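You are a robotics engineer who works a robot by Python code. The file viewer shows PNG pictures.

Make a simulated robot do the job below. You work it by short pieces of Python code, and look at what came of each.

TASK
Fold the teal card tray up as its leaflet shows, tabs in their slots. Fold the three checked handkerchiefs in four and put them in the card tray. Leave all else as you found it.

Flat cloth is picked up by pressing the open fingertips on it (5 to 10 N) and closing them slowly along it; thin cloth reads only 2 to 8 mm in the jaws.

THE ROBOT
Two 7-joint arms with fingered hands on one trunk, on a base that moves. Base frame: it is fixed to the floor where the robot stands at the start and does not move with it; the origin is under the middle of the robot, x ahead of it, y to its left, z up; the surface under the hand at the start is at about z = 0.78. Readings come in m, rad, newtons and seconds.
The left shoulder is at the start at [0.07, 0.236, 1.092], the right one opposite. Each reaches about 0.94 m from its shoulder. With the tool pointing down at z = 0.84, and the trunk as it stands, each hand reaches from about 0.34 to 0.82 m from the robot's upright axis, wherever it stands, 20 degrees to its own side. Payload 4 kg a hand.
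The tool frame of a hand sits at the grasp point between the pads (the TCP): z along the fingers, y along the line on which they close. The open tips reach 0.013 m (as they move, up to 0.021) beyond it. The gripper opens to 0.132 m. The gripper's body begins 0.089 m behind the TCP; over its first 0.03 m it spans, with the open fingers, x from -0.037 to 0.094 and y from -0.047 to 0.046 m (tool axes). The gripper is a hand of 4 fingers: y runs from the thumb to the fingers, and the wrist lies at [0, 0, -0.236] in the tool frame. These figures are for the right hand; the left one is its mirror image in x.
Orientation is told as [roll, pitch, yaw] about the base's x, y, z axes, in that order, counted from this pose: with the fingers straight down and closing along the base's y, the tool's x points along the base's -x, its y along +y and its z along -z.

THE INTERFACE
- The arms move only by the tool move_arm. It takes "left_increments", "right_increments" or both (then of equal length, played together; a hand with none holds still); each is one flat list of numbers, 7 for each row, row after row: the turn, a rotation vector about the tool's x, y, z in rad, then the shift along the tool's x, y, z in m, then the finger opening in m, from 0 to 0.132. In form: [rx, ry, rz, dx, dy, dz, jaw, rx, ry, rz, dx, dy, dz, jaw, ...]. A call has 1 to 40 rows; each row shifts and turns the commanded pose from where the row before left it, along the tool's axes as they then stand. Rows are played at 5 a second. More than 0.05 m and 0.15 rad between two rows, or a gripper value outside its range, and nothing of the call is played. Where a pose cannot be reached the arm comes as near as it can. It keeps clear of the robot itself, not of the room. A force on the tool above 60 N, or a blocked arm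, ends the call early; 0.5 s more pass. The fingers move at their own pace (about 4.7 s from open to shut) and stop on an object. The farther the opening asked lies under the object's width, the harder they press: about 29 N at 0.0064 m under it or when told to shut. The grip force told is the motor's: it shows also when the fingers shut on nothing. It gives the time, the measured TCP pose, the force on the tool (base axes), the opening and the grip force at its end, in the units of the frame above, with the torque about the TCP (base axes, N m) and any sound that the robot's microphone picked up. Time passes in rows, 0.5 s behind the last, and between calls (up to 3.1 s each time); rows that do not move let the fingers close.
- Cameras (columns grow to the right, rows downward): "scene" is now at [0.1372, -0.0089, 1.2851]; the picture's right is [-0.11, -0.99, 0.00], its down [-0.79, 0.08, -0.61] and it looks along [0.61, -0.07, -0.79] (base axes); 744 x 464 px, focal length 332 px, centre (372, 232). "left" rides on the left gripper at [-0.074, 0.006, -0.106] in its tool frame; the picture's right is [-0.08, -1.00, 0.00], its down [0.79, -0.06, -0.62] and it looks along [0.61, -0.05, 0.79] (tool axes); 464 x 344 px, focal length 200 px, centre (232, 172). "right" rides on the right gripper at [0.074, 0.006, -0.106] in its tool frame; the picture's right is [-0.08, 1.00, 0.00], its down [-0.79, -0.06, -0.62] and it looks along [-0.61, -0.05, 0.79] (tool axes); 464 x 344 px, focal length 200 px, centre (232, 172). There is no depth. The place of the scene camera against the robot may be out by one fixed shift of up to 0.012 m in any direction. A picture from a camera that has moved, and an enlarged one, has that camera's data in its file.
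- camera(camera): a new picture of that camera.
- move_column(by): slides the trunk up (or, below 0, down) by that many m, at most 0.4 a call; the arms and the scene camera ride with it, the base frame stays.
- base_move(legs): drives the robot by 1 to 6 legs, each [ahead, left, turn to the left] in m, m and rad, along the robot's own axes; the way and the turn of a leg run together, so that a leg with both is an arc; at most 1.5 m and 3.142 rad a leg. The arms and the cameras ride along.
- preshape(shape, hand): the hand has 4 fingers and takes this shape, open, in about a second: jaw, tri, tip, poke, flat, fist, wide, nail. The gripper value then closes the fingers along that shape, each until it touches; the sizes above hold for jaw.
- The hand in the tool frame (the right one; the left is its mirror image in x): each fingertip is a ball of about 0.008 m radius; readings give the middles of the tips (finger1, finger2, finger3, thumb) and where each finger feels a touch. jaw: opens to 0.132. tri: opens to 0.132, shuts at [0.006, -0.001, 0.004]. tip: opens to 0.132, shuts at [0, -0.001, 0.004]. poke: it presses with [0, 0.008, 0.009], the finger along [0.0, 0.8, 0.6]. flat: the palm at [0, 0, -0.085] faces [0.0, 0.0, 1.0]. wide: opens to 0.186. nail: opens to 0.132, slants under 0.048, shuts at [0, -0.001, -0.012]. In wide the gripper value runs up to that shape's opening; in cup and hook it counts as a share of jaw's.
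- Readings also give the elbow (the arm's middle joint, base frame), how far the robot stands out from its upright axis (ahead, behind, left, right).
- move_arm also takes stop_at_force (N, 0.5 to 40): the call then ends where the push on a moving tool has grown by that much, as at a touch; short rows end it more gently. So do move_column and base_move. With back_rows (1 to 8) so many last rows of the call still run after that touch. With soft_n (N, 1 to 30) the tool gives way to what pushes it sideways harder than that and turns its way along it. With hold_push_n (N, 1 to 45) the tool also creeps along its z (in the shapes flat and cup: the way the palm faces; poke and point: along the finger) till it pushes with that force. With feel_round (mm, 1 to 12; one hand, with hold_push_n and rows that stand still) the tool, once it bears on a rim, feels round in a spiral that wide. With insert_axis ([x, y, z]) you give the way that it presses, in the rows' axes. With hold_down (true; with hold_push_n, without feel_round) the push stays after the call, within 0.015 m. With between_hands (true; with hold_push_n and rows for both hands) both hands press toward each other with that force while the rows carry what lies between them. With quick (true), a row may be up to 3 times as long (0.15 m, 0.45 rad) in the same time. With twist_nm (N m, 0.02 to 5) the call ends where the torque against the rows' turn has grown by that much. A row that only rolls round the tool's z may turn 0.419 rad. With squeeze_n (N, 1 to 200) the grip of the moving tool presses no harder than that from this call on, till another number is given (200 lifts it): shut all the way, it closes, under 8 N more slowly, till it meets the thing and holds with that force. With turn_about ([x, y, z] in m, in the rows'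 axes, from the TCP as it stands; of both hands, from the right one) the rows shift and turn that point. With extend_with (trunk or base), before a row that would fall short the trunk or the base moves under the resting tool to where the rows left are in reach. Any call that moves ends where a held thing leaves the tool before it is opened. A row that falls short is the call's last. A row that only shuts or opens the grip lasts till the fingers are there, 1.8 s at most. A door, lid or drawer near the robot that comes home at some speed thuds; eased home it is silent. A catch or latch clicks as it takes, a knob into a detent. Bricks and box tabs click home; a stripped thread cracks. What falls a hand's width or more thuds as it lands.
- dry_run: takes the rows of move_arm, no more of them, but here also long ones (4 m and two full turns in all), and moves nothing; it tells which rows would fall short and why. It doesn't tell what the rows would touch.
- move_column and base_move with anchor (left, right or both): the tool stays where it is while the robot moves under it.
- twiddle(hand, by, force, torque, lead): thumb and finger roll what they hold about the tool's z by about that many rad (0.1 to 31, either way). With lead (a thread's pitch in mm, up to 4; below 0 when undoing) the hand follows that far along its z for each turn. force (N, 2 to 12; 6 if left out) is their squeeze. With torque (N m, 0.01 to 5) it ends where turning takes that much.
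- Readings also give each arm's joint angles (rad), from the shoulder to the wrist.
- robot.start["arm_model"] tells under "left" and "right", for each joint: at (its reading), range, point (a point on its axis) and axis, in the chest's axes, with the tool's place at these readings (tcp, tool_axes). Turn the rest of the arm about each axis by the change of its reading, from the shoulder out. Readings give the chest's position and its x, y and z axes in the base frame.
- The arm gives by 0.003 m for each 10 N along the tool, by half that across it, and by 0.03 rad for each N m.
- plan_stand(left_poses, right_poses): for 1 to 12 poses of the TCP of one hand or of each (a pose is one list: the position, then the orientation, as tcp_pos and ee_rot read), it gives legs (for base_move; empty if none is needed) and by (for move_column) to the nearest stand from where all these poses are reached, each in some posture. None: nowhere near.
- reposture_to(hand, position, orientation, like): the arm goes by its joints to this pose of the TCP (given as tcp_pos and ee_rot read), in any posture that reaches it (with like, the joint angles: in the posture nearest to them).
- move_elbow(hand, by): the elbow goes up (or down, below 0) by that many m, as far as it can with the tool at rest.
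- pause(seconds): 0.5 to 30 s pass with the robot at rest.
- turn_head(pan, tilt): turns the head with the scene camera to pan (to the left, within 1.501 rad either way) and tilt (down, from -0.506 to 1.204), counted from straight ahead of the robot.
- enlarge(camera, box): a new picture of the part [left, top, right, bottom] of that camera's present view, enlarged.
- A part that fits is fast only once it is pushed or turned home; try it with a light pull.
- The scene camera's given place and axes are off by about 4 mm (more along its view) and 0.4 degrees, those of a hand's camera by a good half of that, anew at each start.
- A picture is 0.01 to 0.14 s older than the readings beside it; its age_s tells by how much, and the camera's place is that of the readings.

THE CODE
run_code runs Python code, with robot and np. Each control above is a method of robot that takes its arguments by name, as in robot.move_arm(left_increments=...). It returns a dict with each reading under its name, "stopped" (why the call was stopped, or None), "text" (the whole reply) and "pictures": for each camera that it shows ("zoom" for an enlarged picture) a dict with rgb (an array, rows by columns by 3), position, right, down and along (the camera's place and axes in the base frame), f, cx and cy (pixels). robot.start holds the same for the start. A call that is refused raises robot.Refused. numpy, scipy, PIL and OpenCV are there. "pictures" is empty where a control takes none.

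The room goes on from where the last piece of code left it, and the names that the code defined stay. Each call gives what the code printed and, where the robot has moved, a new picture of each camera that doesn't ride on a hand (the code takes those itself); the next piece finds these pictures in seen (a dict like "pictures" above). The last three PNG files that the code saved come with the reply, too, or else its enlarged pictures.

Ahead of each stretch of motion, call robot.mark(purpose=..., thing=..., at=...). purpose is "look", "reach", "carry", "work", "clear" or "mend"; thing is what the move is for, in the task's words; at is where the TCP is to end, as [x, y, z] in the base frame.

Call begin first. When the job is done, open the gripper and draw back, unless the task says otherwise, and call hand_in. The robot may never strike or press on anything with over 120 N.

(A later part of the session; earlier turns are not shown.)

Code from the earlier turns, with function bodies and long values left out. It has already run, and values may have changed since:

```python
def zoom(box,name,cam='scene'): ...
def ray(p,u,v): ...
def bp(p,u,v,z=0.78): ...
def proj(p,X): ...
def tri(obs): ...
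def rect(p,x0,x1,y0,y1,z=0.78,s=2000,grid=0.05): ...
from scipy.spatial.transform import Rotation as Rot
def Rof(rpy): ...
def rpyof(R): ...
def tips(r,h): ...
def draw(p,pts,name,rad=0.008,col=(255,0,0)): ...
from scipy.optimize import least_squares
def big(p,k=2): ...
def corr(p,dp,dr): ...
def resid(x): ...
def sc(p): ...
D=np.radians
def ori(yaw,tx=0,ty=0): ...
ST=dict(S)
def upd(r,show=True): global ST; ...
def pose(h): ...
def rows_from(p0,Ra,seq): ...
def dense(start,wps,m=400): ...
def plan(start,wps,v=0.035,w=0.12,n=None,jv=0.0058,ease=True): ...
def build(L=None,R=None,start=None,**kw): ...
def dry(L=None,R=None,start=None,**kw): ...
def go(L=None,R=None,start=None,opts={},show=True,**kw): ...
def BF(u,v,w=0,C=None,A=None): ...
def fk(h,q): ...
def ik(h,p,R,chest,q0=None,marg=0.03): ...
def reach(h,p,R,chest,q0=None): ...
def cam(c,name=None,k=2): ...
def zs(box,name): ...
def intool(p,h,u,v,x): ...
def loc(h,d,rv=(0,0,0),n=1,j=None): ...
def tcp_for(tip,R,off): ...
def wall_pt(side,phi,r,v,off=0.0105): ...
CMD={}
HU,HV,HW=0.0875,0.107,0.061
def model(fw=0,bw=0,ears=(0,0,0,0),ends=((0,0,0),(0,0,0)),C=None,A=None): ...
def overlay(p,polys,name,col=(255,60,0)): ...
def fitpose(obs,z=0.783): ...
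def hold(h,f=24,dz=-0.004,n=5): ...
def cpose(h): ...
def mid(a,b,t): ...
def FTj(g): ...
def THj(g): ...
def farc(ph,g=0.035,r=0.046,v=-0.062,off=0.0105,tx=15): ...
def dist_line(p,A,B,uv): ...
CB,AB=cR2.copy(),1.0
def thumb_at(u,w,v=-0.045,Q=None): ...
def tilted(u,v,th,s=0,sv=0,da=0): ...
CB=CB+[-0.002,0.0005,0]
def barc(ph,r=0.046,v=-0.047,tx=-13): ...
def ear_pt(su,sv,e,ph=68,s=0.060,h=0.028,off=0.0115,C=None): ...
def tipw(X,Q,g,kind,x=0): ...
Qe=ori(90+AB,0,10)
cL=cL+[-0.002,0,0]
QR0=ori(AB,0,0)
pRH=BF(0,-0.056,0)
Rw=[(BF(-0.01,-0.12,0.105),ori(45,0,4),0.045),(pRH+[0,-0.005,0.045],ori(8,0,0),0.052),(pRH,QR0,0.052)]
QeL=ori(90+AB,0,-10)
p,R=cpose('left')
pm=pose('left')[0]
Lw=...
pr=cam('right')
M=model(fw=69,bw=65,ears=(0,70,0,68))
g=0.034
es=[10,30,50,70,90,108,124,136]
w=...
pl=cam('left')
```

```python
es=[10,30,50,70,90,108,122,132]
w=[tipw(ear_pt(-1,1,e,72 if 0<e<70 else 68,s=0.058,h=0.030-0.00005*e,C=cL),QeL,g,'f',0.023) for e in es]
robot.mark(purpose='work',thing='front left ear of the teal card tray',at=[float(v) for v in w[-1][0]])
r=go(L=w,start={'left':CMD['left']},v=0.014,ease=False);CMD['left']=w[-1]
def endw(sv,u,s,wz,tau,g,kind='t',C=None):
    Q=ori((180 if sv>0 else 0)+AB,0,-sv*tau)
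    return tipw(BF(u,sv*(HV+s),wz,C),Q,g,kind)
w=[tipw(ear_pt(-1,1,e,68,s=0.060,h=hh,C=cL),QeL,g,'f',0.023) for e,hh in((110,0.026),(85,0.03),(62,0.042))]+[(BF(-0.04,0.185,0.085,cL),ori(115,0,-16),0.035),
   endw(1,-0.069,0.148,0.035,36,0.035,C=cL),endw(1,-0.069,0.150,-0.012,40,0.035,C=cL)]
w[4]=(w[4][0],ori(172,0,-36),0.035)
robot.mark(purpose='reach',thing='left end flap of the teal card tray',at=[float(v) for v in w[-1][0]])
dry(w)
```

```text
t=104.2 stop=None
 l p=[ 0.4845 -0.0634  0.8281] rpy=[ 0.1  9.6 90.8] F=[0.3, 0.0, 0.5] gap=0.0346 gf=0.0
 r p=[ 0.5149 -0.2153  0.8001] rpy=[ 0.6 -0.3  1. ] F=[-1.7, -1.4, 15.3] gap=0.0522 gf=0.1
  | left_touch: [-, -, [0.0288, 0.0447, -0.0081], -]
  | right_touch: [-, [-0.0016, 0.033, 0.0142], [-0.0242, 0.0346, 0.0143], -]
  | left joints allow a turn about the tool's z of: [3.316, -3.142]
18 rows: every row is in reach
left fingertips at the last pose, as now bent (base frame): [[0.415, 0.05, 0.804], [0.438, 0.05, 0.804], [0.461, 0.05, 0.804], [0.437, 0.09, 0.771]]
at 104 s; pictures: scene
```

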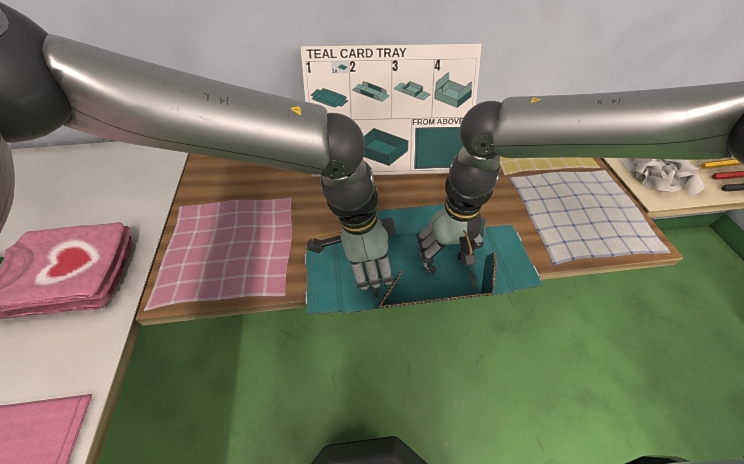

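```python
w[-1]=endw(1,-0.071,0.151,0.0,40,0.035,C=cL)
r=go(L=w,start={'left':CMD['left']},v=0.024);CMD['left']=w[-1]
pl=cam('left');overlay(pl,model(fw=68,bw=65,ears=(68,70,68,68),C=cL),'a.png');pr=cam('right','b.png')
z=zs([280,190,500,335],'c.png')
```

```text
t=109.6 stop=None
 l p=[0.4355 0.0758 0.8071] rpy=[  39.8   -0.6 -179.2] F=[0.1, -0.3, 0.3] gap=0.0342 gf=0.0
 r p=[ 0.5152 -0.2144  0.8002] rpy=[ 0.7 -0.4  1.2] F=[-2.9, -0.5, 15.9] gap=0.0509 gf=0.2
  | right_touch: [[0.0219, 0.0345, 0.0148], [-0.0013, 0.033, 0.015], [-0.0242, 0.0338, 0.0149], [-0.001, -0.0389, 0.0142]]
  | left joints allow a turn about the tool's z of: [4.189, -1.92]
at 110 s; pictures: scene, a.png, b.png, c.png
```

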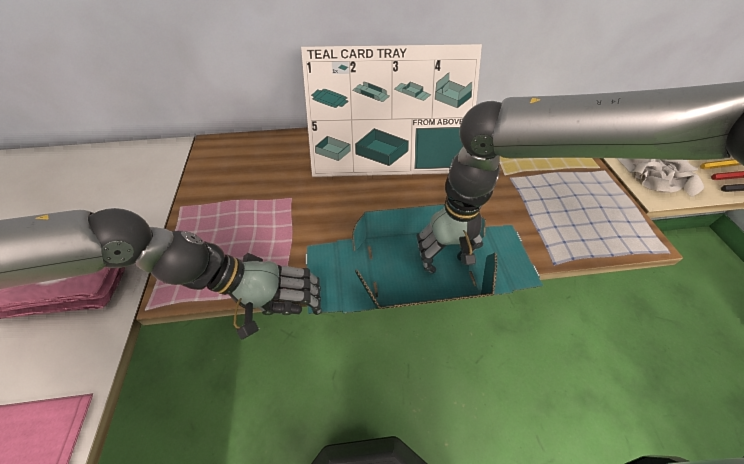

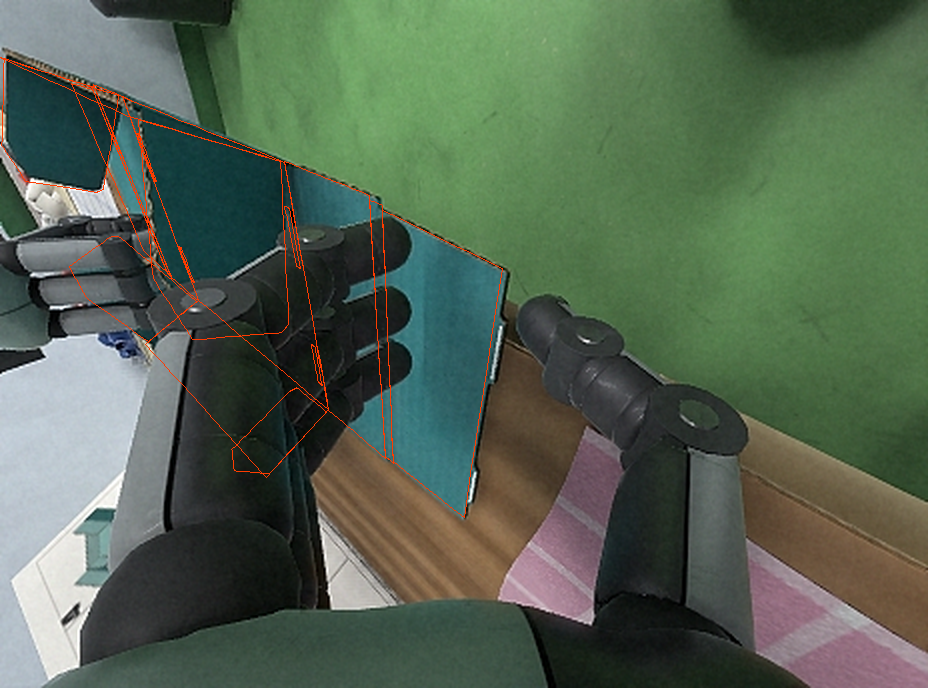

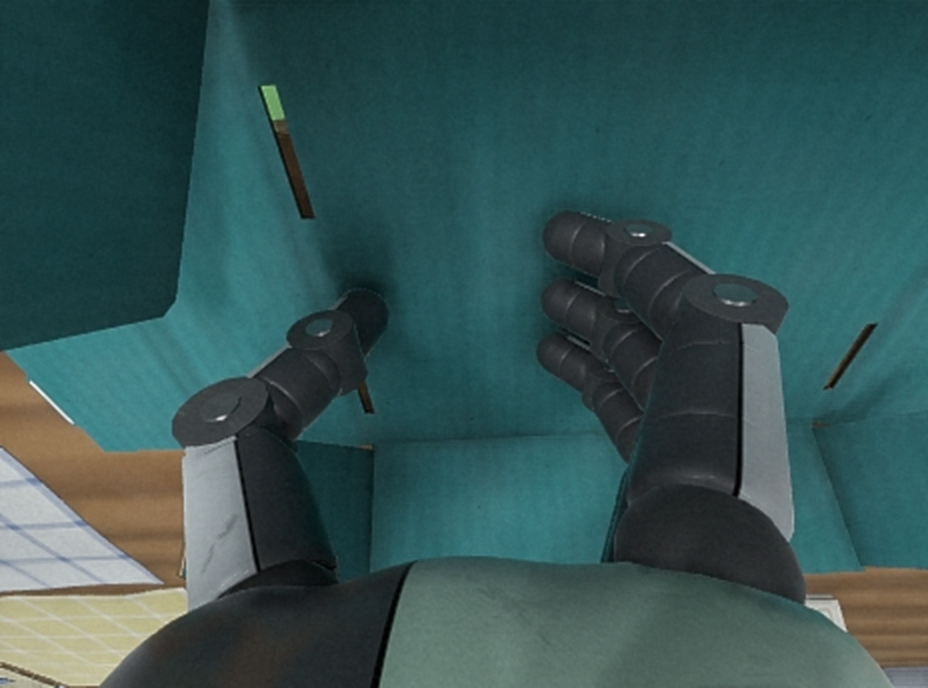

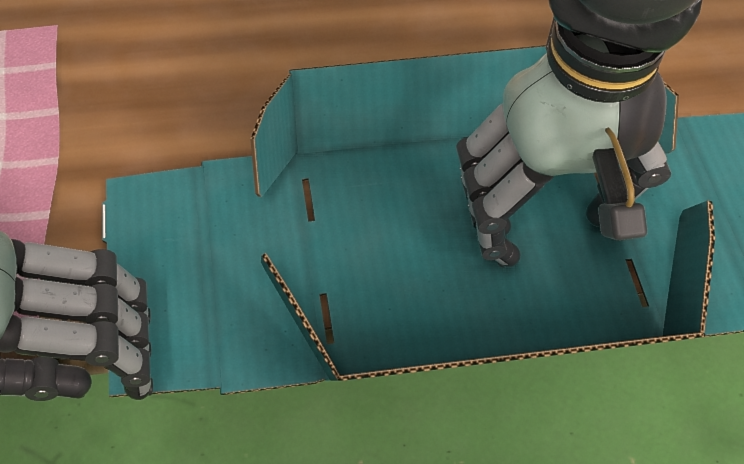

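```python
for uv in((520,342),(760,452)): 
    X=bp(pl,*uv,0.7815);print(X,Rot.from_euler('z',D(-AB)).apply(X-cL))
print(Rot.from_euler('z',D(-AB)).apply(tips(ST,'left')-cL))
r=hold('right',25,dz=0,n=3)
def arcw(sv,ph,rho,u,tau,g,C,off=0.0105):
    a=D(ph);return endw(sv,u,rho*np.cos(a)+off*np.sin(a),rho*np.sin(a)-off*np.cos(a)-0.0015,tau,g,C=C)
w=[endw(1,-0.071,0.144,-0.013,40,0.035,C=cL),endw(1,-0.071,0.122,-0.014,40,0.035,C=cL),arcw(1,8,0.112,-0.070,40,0.035,cL),arcw(1,20,0.110,-0.058,40,0.035,cL),arcw(1,35,0.107,-0.035,40,0.035,cL),arcw(1,50,0.105,-0.012,38,0.035,cL)]
robot.mark(purpose='work',thing='left end wall of the teal card tray',at=[float(v) for v in w[-1][0]])
dry(w)
r=go(L=w,start={'left':CMD['left']},v=0.010,ease=False);CMD['left']=w[-1]
pl=cam('left','a.png');z=zs([280,170,500,325],'c.png')
```

```text
[0.4526 0.0833 0.7815] [-0.0536  0.2499 -0.003 ]
[0.4464 0.1623 0.7815] [-0.0584  0.329  -0.003 ]
[[-0.0945  0.2204  0.0351]
 [-0.0709  0.2203  0.0345]
 [-0.0472  0.2195  0.0336]
 [-0.0708  0.2601  0.0029]]
t=110.9 stop=None
 l p=[0.4351 0.0757 0.8076] rpy=[  39.8   -0.6 -179.2] F=[-0.1, -0.5, 0.2] gap=0.0342 gf=0.1
 r p=[ 0.5152 -0.2139  0.7998] rpy=[ 0.7 -0.4  1.1] F=[-2.4, -1.3, 24.6] gap=0.0518 gf=0.0
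  | right_touch: [[0.0217, 0.0338, 0.0141], [-0.0013, 0.0343, 0.0137], [-0.0237, 0.0331, 0.0149], [-0.0006, -0.0399, 0.0141]]
  | right joints allow a turn about the tool's z of: [1.92, -4.189]
7 rows: every row is in reach
left fingertips at the last pose, as now bent (base frame): [[0.474, -0.025, 0.887], [0.497, -0.025, 0.887], [0.52, -0.025, 0.886], [0.496, 0.017, 0.856]]
t=114.6 stop=None
 l p=[0.4955 0.0001 0.8785] rpy=[  37.7   -0.6 -179.2] F=[-1.2, 1.3, -0.6] gap=0.0337 gf=0.0
 r p=[ 0.5152 -0.2141  0.8   ] rpy=[ 0.6 -0.4  1.1] F=[-2.4, -1.6, 24.5] gap=0.0518 gf=0.0
  | left_touch: [-, -, -, [0.0004, -0.0175, 0.005]]
  | right_touch: [[0.0216, 0.034, 0.0146], [-0.0013, 0.0346, 0.0144], [-0.0235, 0.0346, 0.0144], [-0.0018, -0.0399, 0.0142]]
  | left joints allow a turn about the tool's z of: [4.538, -1.745]
at 115 s; pictures: scene, a.png, c.png
```

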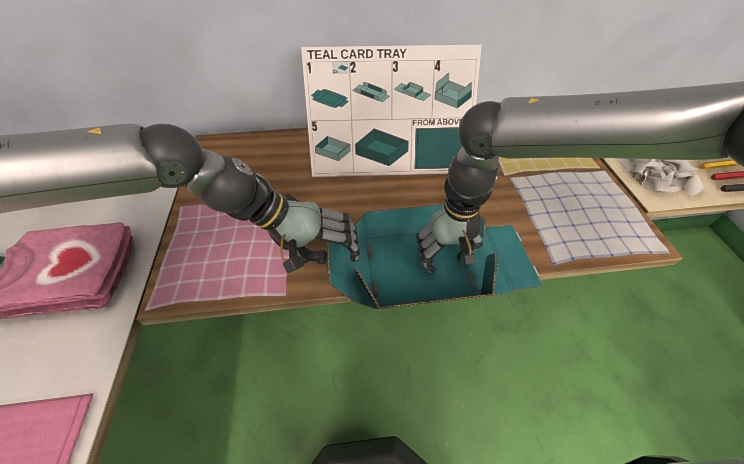

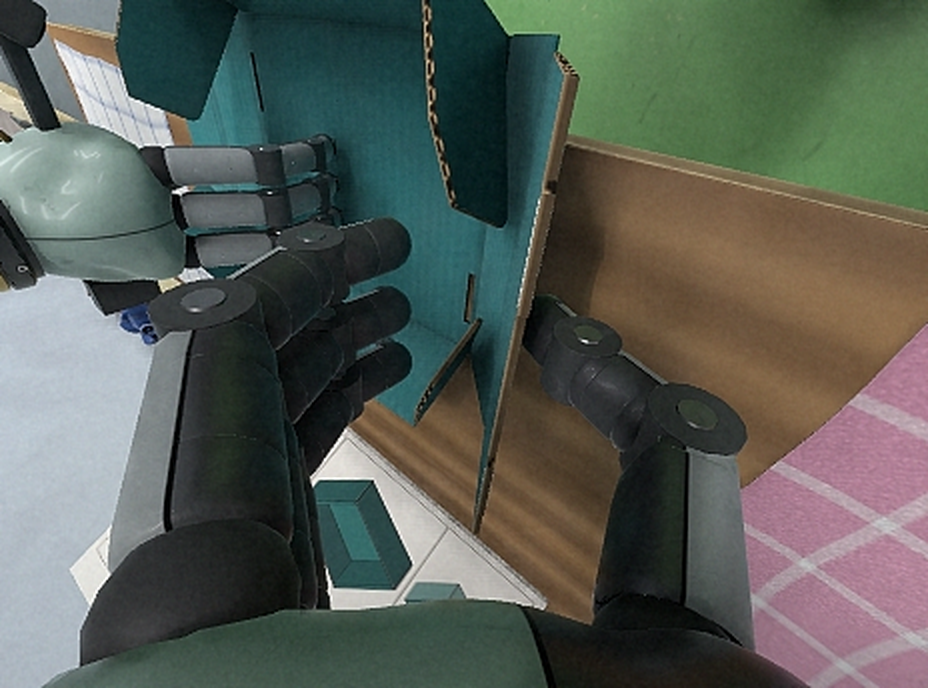

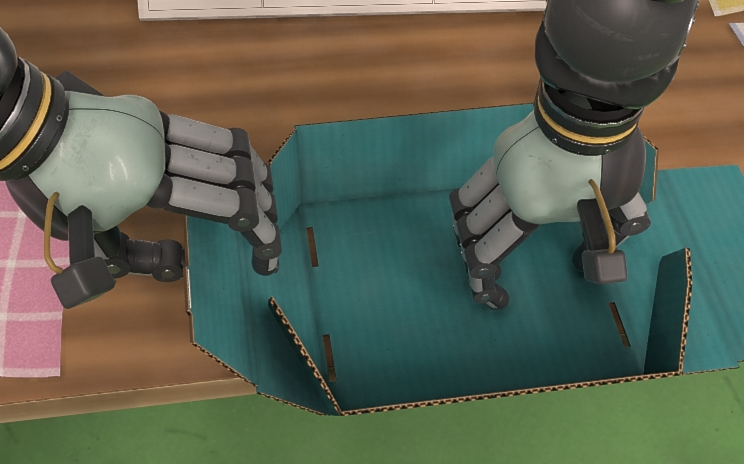

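```python
CS=np.array([0.5105,-0.1625,0.783])  # scene frame
def fitend(obs,key='EL',x0=(45,8,8)):
    def mk(x,C): 
        e=((x[0],x[1],x[2]),(0,0,0)) if key=='EL' else ((0,0,0),(x[0],x[1],x[2]))
        return model(fw=68,bw=65,ends=e,C=C)
    def f(x): return np.r_[np.concatenate([(proj(p,mk(x,C)[key+str(k)][i])-uv) for p,C,k,i,uv in obs]),(x[1]-x[2])*0.3]
    s=least_squares(f,x0);print(s.x.round(1),s.fun.round());return s.x
x=fitend([(pl,cL,0,3,(557,36)),(pl,cL,2,3,(563,62)),(pl,cL,2,2,(476,532)),(z,CS,0,3,(257,391)),(z,CS,2,3,(193,343))])
M=model(fw=68,bw=65,ears=(68,70,68,68),ends=(x,(0,0,0)),C=cL);overlay(pl,M,'a.png')
M=model(fw=68,bw=65,ears=(68,70,68,68),ends=(x,(0,0,0)),C=CS);overlay(z,M,'b.png')
```

```text
[42.7  9.3 10.4] [ 1. -5. -0. 10. -2.  1. -1.  2. -1. -3. -0.]
at 115 s; pictures: a.png, b.png
```

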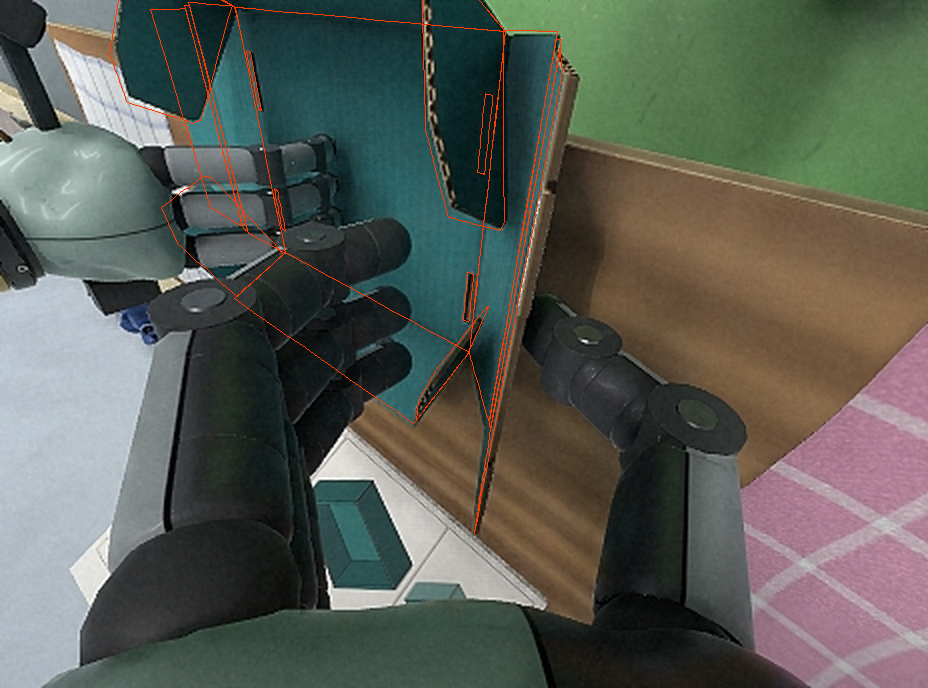

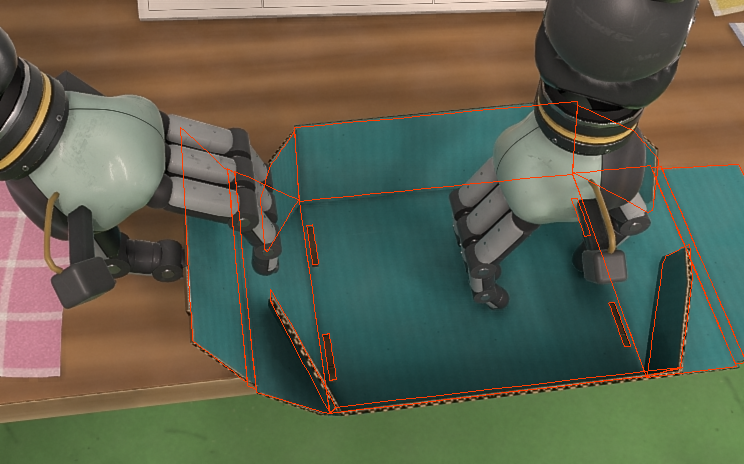

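```python
def chain(a,b1,b2,r,off=0.011):
    a,b,c=D(a),D(a+b1),D(a+b1+b2)
    return 0.063*np.array([np.cos(a),np.sin(a)])+0.008*np.array([np.cos(b),np.sin(b)])+r*np.array([np.cos(c),np.sin(c)])+off*np.array([np.sin(c),-np.cos(c)])
def chw(sv,cfg,tau,g,kind,C,u=0.0):
    s_,w_=chain(*cfg);return endw(sv,u,s_,w_,tau,g,kind,C)
w=[chw(1,(58,10,10,0.037),37,0.035,'t',cL,-0.003),chw(1,(73,11,11,0.037),35,0.035,'t',cL),chw(1,(86,13,13,0.037),33,0.035,'t',cL),chw(1,(91,23,23,0.037),31,0.035,'t',cL)]
dry(w+[chw(1,(92,32,32,0.030),26,0.02,'t',cL),chw(1,(90,45,45,0.045),0,0.02,'f',cL),chw(1,(90,68,68,0.04),0,0.042,'f',cL),chw(1,(90,90,90,0.04),0,0.012,'f',cL)])
r=go(L=w,start={'left':CMD['left']},v=0.009,ease=False);CMD['left']=w[-1]
pl=cam('left','a.png');z=zs([300,160,500,310],'c.png');pr=cam('right','b.png')
```

```text
21 rows: every row is in reach
left fingertips at the last pose, as now bent (base frame): [[0.486, -0.089, 0.807], [0.509, -0.088, 0.807], [0.532, -0.088, 0.806], [0.508, -0.037, 0.808]]
t=117.7 stop=None
 l p=[ 0.5092 -0.1016  0.9074] rpy=[  30.4   -0.4 -179.1] F=[-0.1, 1.6, 1.1] gap=0.0346 gf=0.0
 r p=[ 0.5152 -0.2138  0.7999] rpy=[ 0.4 -0.5  1.1] F=[-2.7, -0.3, 24.3] gap=0.0516 gf=0.1
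  | left_touch: [-, -, -, [-0.0008, -0.0217, 0.0104]]
  | right_touch: [[0.022, 0.0331, 0.0139], [-0.0013, 0.0339, 0.0139], [-0.0228, 0.0344, 0.014], [-0.0013, -0.0401, 0.0133]]
  | left joints allow a turn about the tool's z of: [4.887, -1.745]
at 118 s; pictures: scene, a.png, c.png, b.png
```

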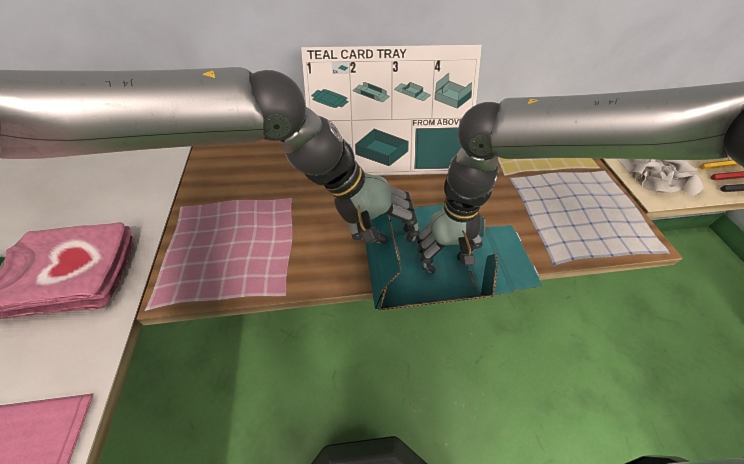

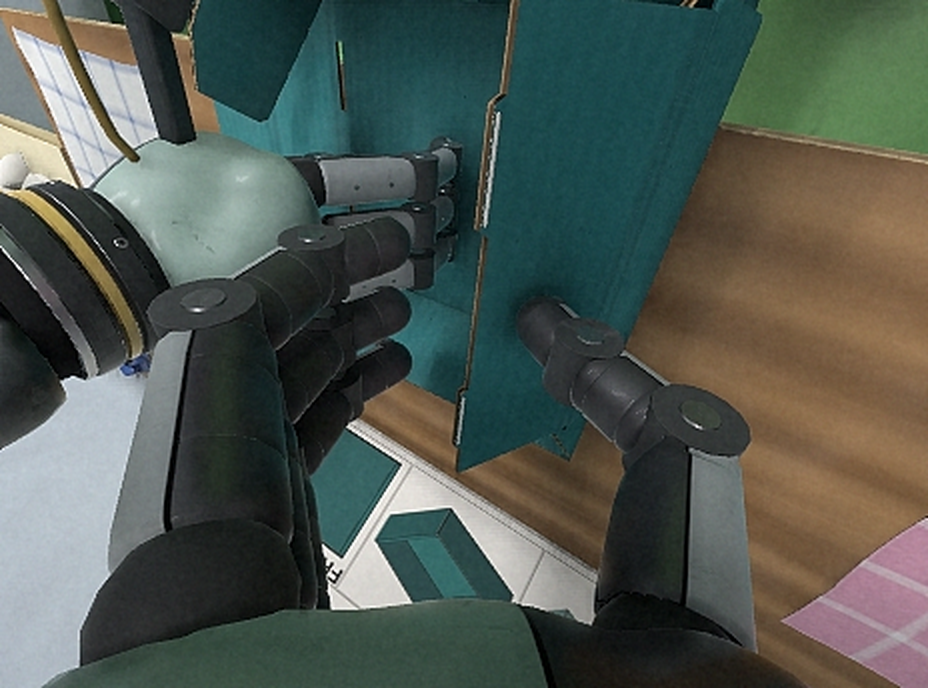

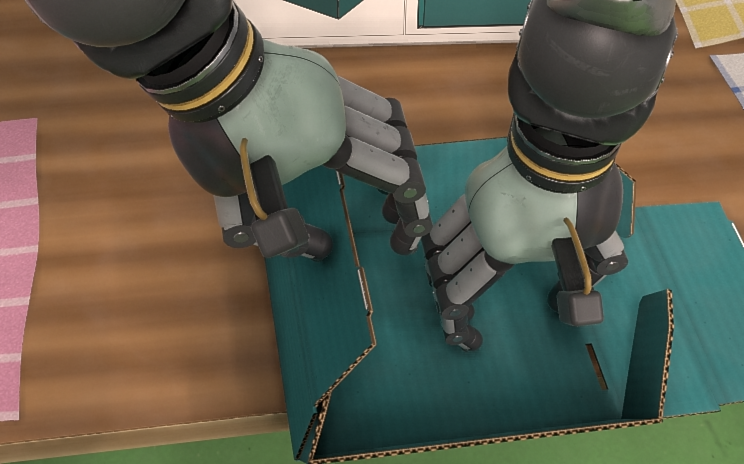

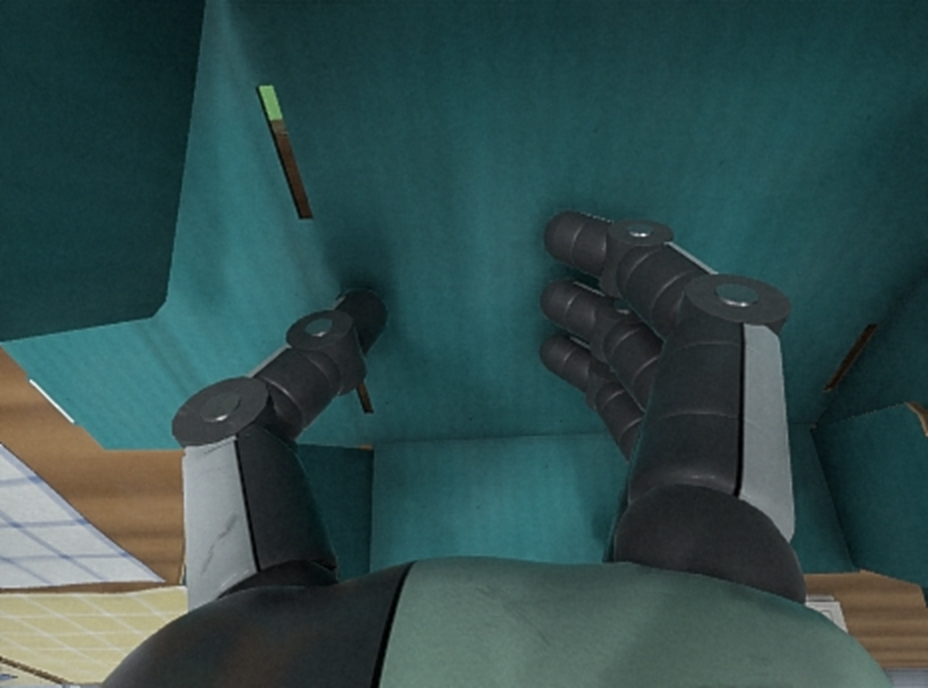

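```python
x=fitend([(pl,cL,2,2,(460,470)),(z,CS,0,3,(321,403)),(z,CS,2,3,(373,345))],x0=(92,22,22))
M=model(fw=66,bw=63,ears=(100,70,100,68),ends=(x,(0,0,0)),C=CB);zr=zoom([364,130,464,300],'b.png','right');overlay(zr,M,'b.png')
z2=zs([360,240,440,315],'a.png');overlay(z2,model(fw=66,bw=63,ears=(100,70,100,68),ends=(x,(0,0,0)),C=CS),'c.png')
```

```text
[99.4  7.7 11.4] [-7.  6. -5.  8.  2. -5. -1.]
at 118 s; pictures: b.png, a.png, c.png
```

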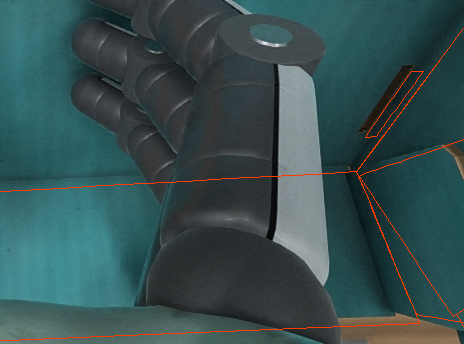

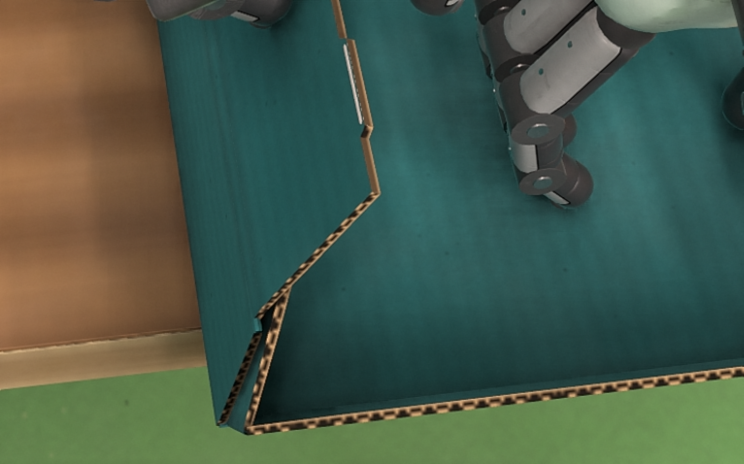

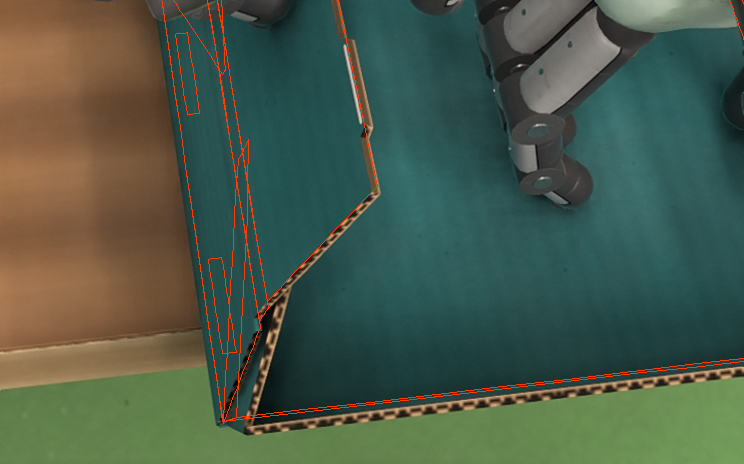

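```python
def toB(X,C): return Rot.from_euler('z',D(-AB)).apply(np.array(X)-C)
def at_u(p,uv,u,C):
    o,d=ray(p,*uv);o=toB(o,C);d=Rot.from_euler('z',D(-AB)).apply(d);return o+d*(u-o[0])/d[0]
def sw(X,sv=1): return np.array([X[0],sv*X[1]-HV,X[2]])
zl=zoom([200,20,330,250],'a.png','left')
print('tips',[sw(t) for t in toB(tips(ST,'left'),cL)])
for uv,u in(((506,92),-0.0635),((485,234),-0.028),((469,386),0.028),((461,470),0.081)): print(u,sw(at_u(pl,uv,u,cL)))
print('thumb in px',proj(pl,tips(ST,'left')[3]))
```

```text
tips [array([-0.024 , -0.067 ,  0.1315]), array([-0.0004, -0.067 ,  0.131 ]), array([ 0.0233, -0.0676,  0.1301]), array([-0.0005, -0.0208,  0.1077])]
-0.0635 [-0.0635 -0.04    0.12  ]
-0.028 [-0.028  -0.0429  0.1164]
0.028 [ 0.028  -0.0403  0.1204]
0.081 [ 0.081  -0.0401  0.1189]
thumb in px [547.4126 324.1582]
at 118 s; pictures: a.png
```

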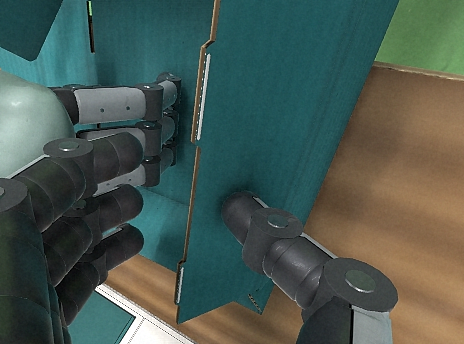

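```python
w=[chw(1,(99.4,9.5,9.5,0.0475),31,0.012,'t',cL),chw(1,(99.4,10,10,0.0475),31,0.002,'t',cL)]
robot.mark(purpose='work',thing='left end wall of the teal card tray',at=[float(v) for v in chw(1,(90,45,45,0.047),0,0.002,'t',cL)[0]])
r=go(L=w,start={'left':CMD['left']},v=0.009,jv=0.005,ease=False,opts=dict(squeeze_n=12));CMD['left']=w[-1]
pl=cam('left','a.png');zl=zoom([180,90,310,220],'b.png','left');print([sw(t) for t in toB(tips(ST,'left'),cL)])
```

```text
t=119.9 stop=None
 l p=[ 0.5093 -0.0901  0.9119] rpy=[  30.4   -0.3 -179. ] F=[0.0, 1.0, 0.6] gap=0.0210 gf=4.7
 r p=[ 0.5153 -0.2138  0.7999] rpy=[ 0.6 -0.4  1.1] F=[-2.5, 0.0, 24.6] gap=0.0517 gf=0.1
  | left_touch: [-, -, -, [-0.0005, -0.0132, 0.0093]]
  | right_touch: [[0.0225, 0.0334, 0.0139], [-0.0025, 0.0336, 0.0144], [-0.0242, 0.0351, 0.0144], [-0.0008, -0.0404, 0.014]]
  | left joints allow a turn about the tool's z of: [4.887, -1.745]
[array([-0.0228, -0.0487,  0.1323]), array([ 0.0005, -0.0498,  0.1318]), array([ 0.0226, -0.047 ,  0.1314]), array([ 0.0005, -0.0167,  0.1167])]
at 121 s; pictures: scene, a.png, b.png
```

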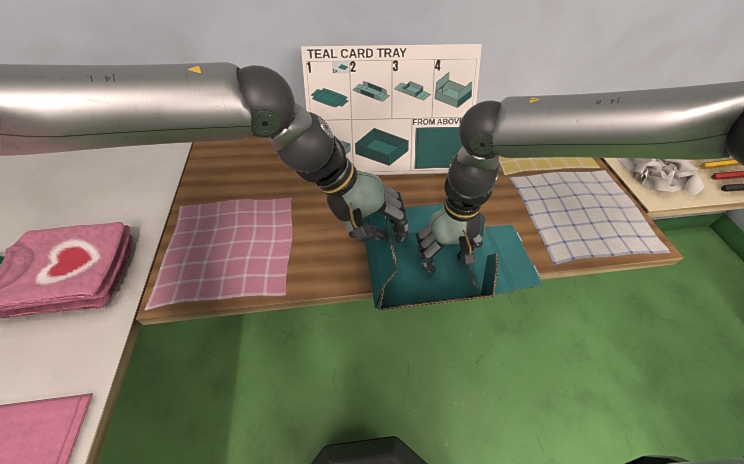

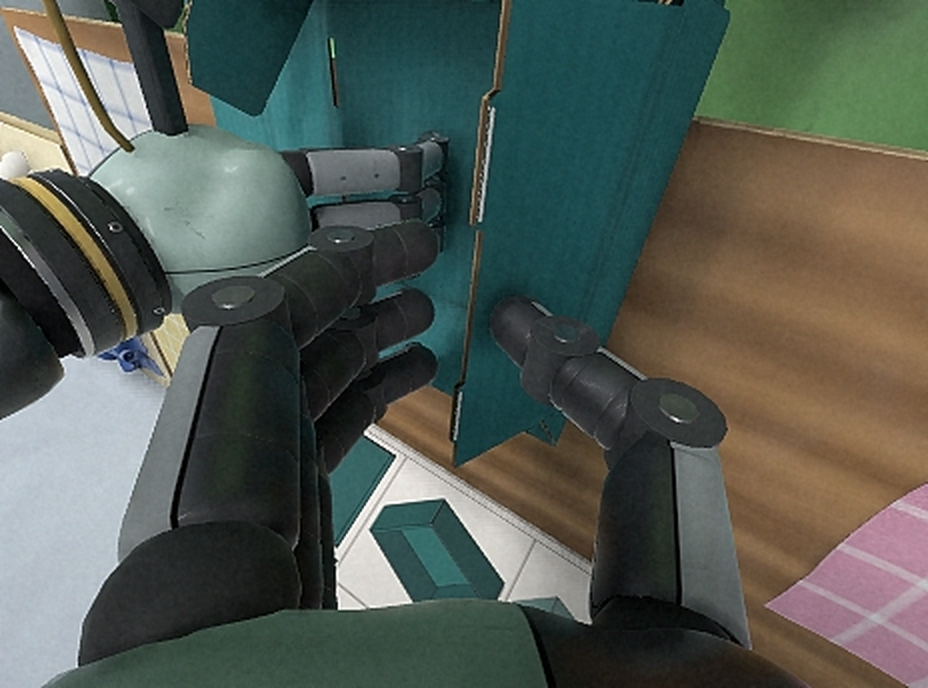

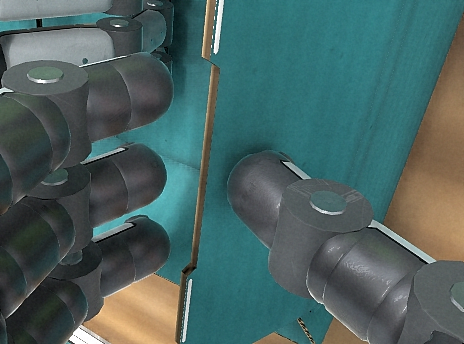

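```python
r=upd(robot.move_arm(left_increments=loc('left',[0,0,0],n=2,j=0.0),squeeze_n=12));CMD['left']=(*CMD['left'][:2],0.0)
pl=cam('left','a.png');zl=zoom([180,90,310,220],'b.png','left');print([sw(t) for t in toB(tips(ST,'left'),cL)])
```

```text
t=122.8 stop=None
 l p=[ 0.5094 -0.0899  0.9119] rpy=[  30.4   -0.3 -179. ] F=[0.1, 1.4, 0.5] gap=0.0075 gf=5.0
 r p=[ 0.5153 -0.2135  0.8   ] rpy=[ 0.7 -0.6  1.2] F=[-2.9, -0.3, 26.8] gap=0.0513 gf=0.1
  | left_touch: [-, -, [0.0235, 0.0011, 0.0065], [0.001, -0.008, 0.0112]]
  | right_touch: [[0.0231, 0.0344, 0.0144], [0.0004, 0.0333, 0.0139], [-0.0233, 0.0335, 0.0152], [0.0, -0.0401, 0.0135]]
  | left joints allow a turn about the tool's z of: [4.887, -1.745]
[array([-0.0234, -0.041 ,  0.1291]), array([ 0.0001, -0.0423,  0.1278]), array([ 0.023 , -0.0423,  0.1281]), array([-0.0004, -0.0226,  0.1207])]
at 123 s; pictures: scene, a.png, b.png
```

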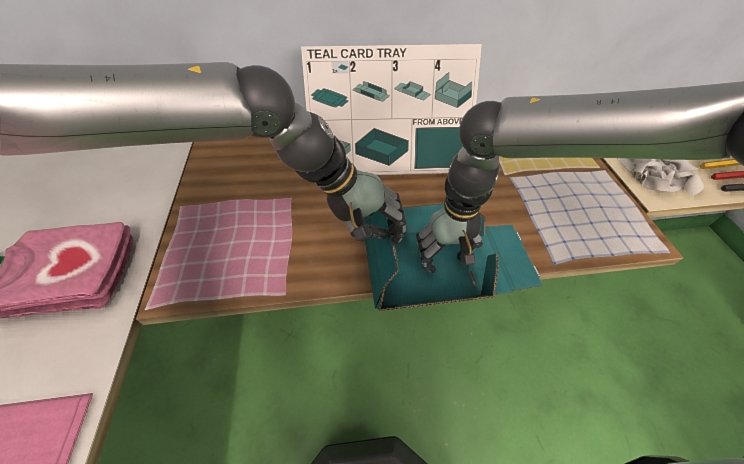

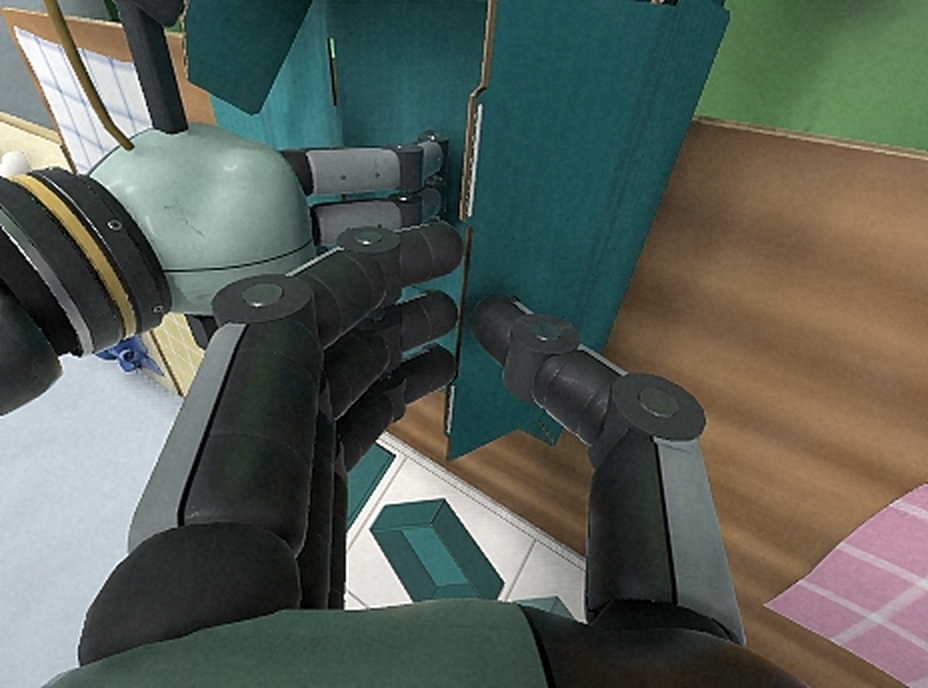

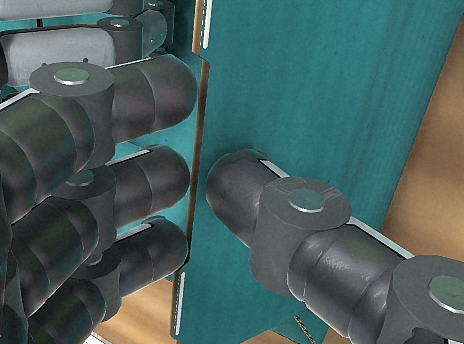

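```python
w=[chw(1,(97,16,16,0.047),24,0.004,'t',cL),chw(1,(94,23,23,0.0465),14,0.004,'t',cL),chw(1,(91,31,31,0.0465),4,0.004,'t',cL)]
w=[(a,b,0.0) for a,b,c in w]
r=go(L=w,start={'left':CMD['left']},v=0.005,w=0.06,ease=False,opts=dict(squeeze_n=15));CMD['left']=w[-1]
pl=cam('left','a.png');print([sw(t) for t in toB(tips(ST,'left'),cL)]);z2=zs([350,225,450,315],'c.png');zr=zoom([364,130,464,300],'b.png','right')
```

```text
t=125.0 stop=None
 l p=[ 0.5091 -0.1118  0.8947] rpy=[   3.8   -0.3 -179.3] F=[0.1, -1.8, 7.3] gap=0.0059 gf=4.7
 r p=[ 0.5154 -0.2137  0.7999] rpy=[ 0.8 -0.3  1.2] F=[-2.4, 0.7, 23.9] gap=0.0519 gf=0.0
  | left_touch: [[-0.0229, 0.004, 0.0073], [0.0005, 0.0035, 0.007], [0.023, 0.0034, 0.0067], [0.002, -0.0113, 0.0118]]
  | right_touch: [[0.0215, 0.0347, 0.0152], [-0.0016, 0.0338, 0.0144], [-0.0245, 0.0344, 0.0134], [-0.0016, -0.04, 0.0143]]
  | left joints allow a turn about the tool's z of: [2.967, -1.047]
[array([-0.0231, -0.0631,  0.1057]), array([-0.0006, -0.0632,  0.1057]), array([ 0.0223, -0.0635,  0.1059]), array([ 0.0003, -0.0444,  0.1072])]
at 125 s; pictures: scene, a.png, c.png, b.png
```

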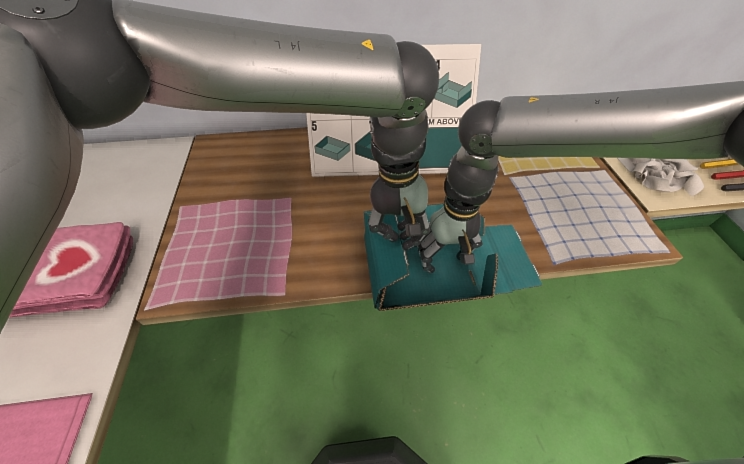

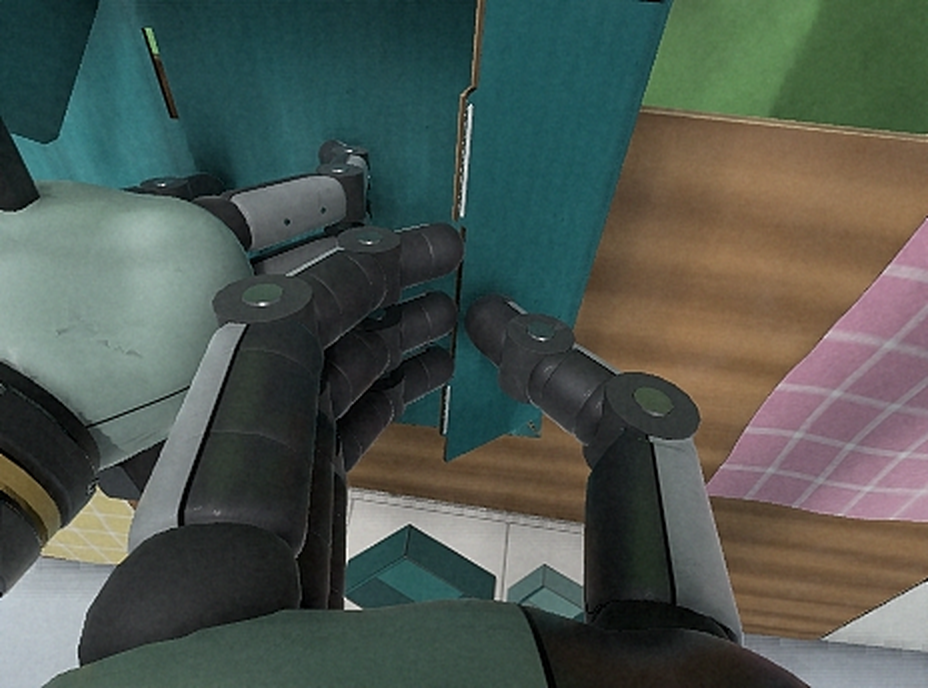

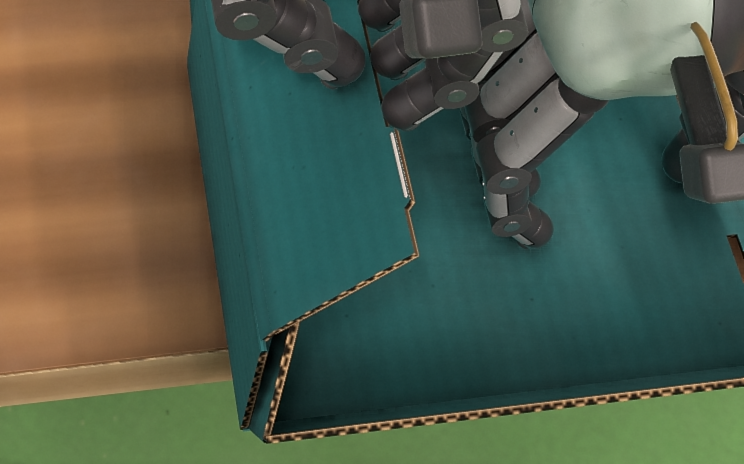

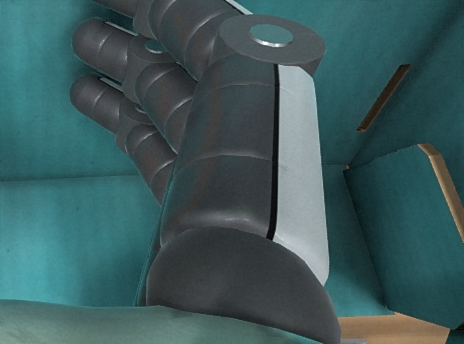

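```python
x=fitend([(pl,cL,2,2,(446,461)),(z2,CS,0,3,(264,350)),(z2,CS,2,3,(417,257))],x0=(92,30,30))
w=[chw(1,(91,38,38,0.047),1,0.004,'t',cL),chw(1,(91,46,46,0.046),0,0.004,'t',cL)]
w=[(a,b,0.0) for a,b,c in w]
r=go(L=w,start={'left':CMD['left']},v=0.005,w=0.06,ease=False);CMD['left']=w[-1]
pl=cam('left','a.png');print([sw(t) for t in toB(tips(ST,'left'),cL)]);z2=zs([350,225,450,315],'c.png');zr=zoom([364,130,464,300],'b.png','right')
```

```text
[93.7 23.5 27.9] [-3.  0. -4. -1.  1. -4. -1.]
t=126.7 stop=None
 l p=[ 0.5091 -0.1242  0.8722] rpy=[  -0.3    0.1 -179.3] F=[-0.8, -3.1, 10.3] gap=0.0062 gf=4.8
 r p=[ 0.5153 -0.2136  0.8   ] rpy=[ 0.9 -0.6  1.2] F=[-2.5, 0.6, 26.2] gap=0.0514 gf=0.1
  | left_touch: [[-0.0226, 0.0056, 0.0086], [0.0001, 0.0046, 0.0096], [0.0226, 0.0053, 0.009], [0.0005, -0.0088, 0.0131]]
  | right_touch: [[0.0225, 0.0337, 0.0151], [0.0003, 0.0338, 0.0148], [-0.0233, 0.0336, 0.015], [0.0001, -0.0404, 0.0138]]
  | left joints allow a turn about the tool's z of: [2.094, -0.873]
[array([-0.0233, -0.0752,  0.0823]), array([-0.0008, -0.0753,  0.0825]), array([ 0.0224, -0.0753,  0.0834]), array([-0.001 , -0.058 ,  0.0869])]
at 127 s; pictures: scene, a.png, c.png, b.png
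```

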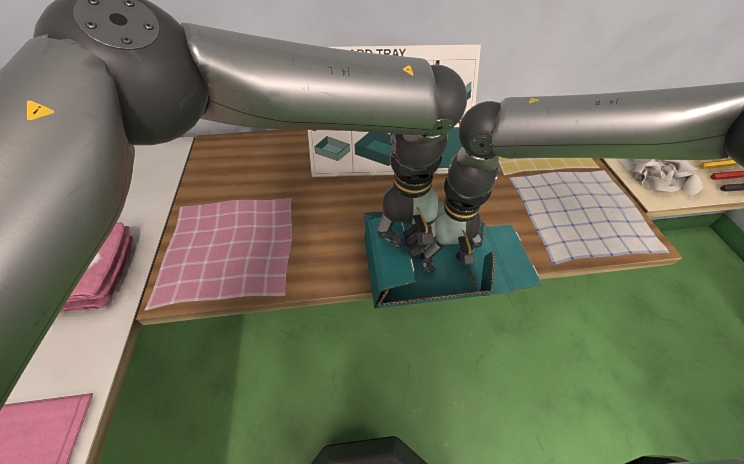

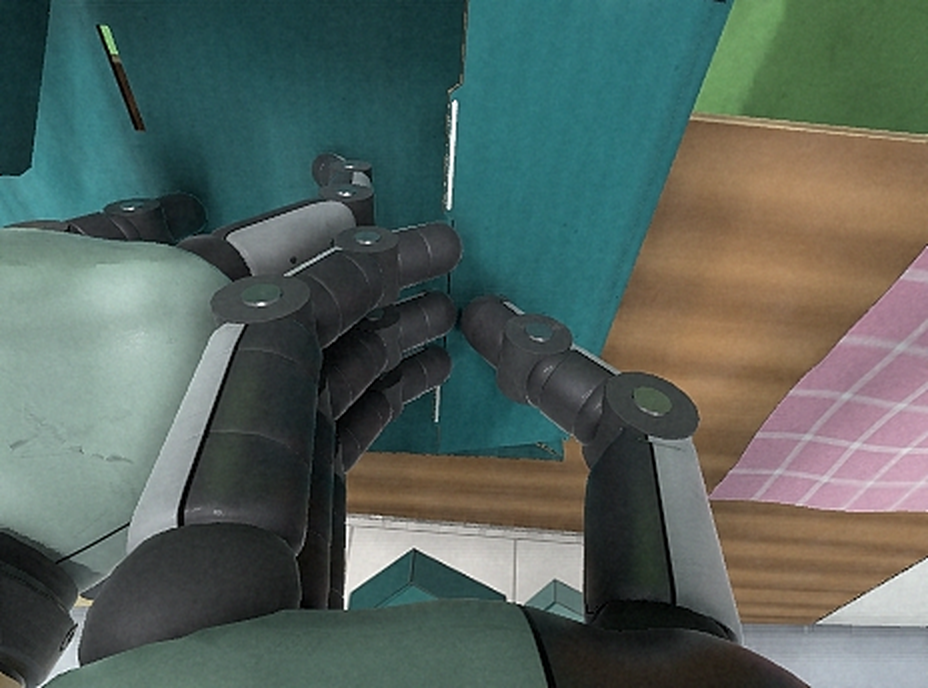

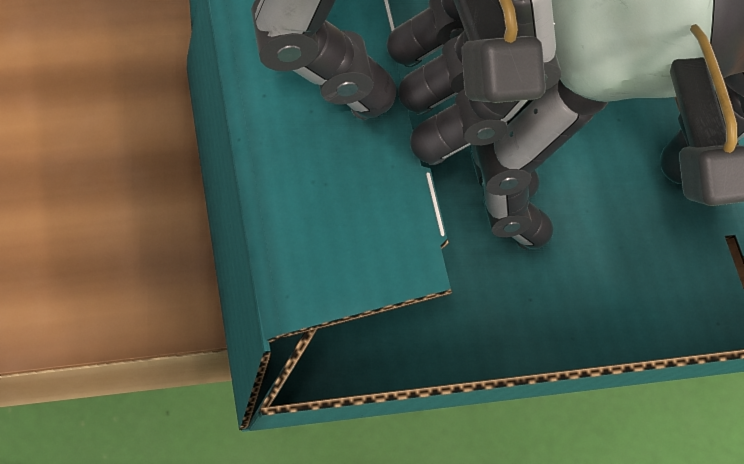

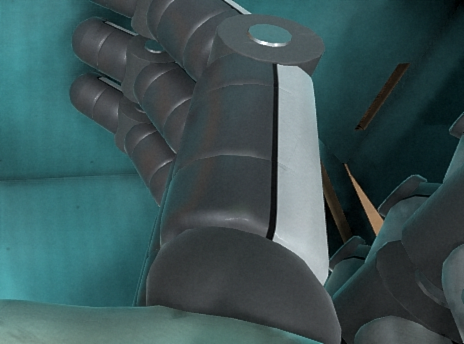

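```python
x=fitend([(pl,cL,2,2,(439,452)),(z2,CS,0,3,(264,354)),(z2,CS,2,3,(451,292)),(z2,CS,2,0,(272,340))],x0=(92,40,40))
zr=zoom([384,170,464,260],'b.png','right');pr=cam('right','a.png')
for fw in (72,75,78,81):
    M=model(fw=fw,ears=(115,0,0,0),C=CS);print(fw,round(dist_line(z2,M['F'][2],M['F'][3],(500,382)),1))
for e in (110,115,120,125,130):
    M=model(fw=78,ears=(e,0,0,0),C=CS+[0,-0.004,0]);print(e,proj(z2,M['FL'][5]).round(),proj(z2,M['FL'][4]).round())
z3=zs([350,200,430,260],'c.png')
```

```text
[94.9 41.  36.3] [  2.  -2.  -2.  -5.  -3.  -1.   5. -11.   1.]
72 6.4
75 15.6
78 24.6
81 33.5
110 [263. 387.] [297. 234.]
115 [263. 387.] [310. 237.]
120 [263. 387.] [324. 242.]
125 [263. 387.] [336. 248.]
130 [263. 387.] [349. 255.]
at 127 s; pictures: b.png, a.png, c.png
```

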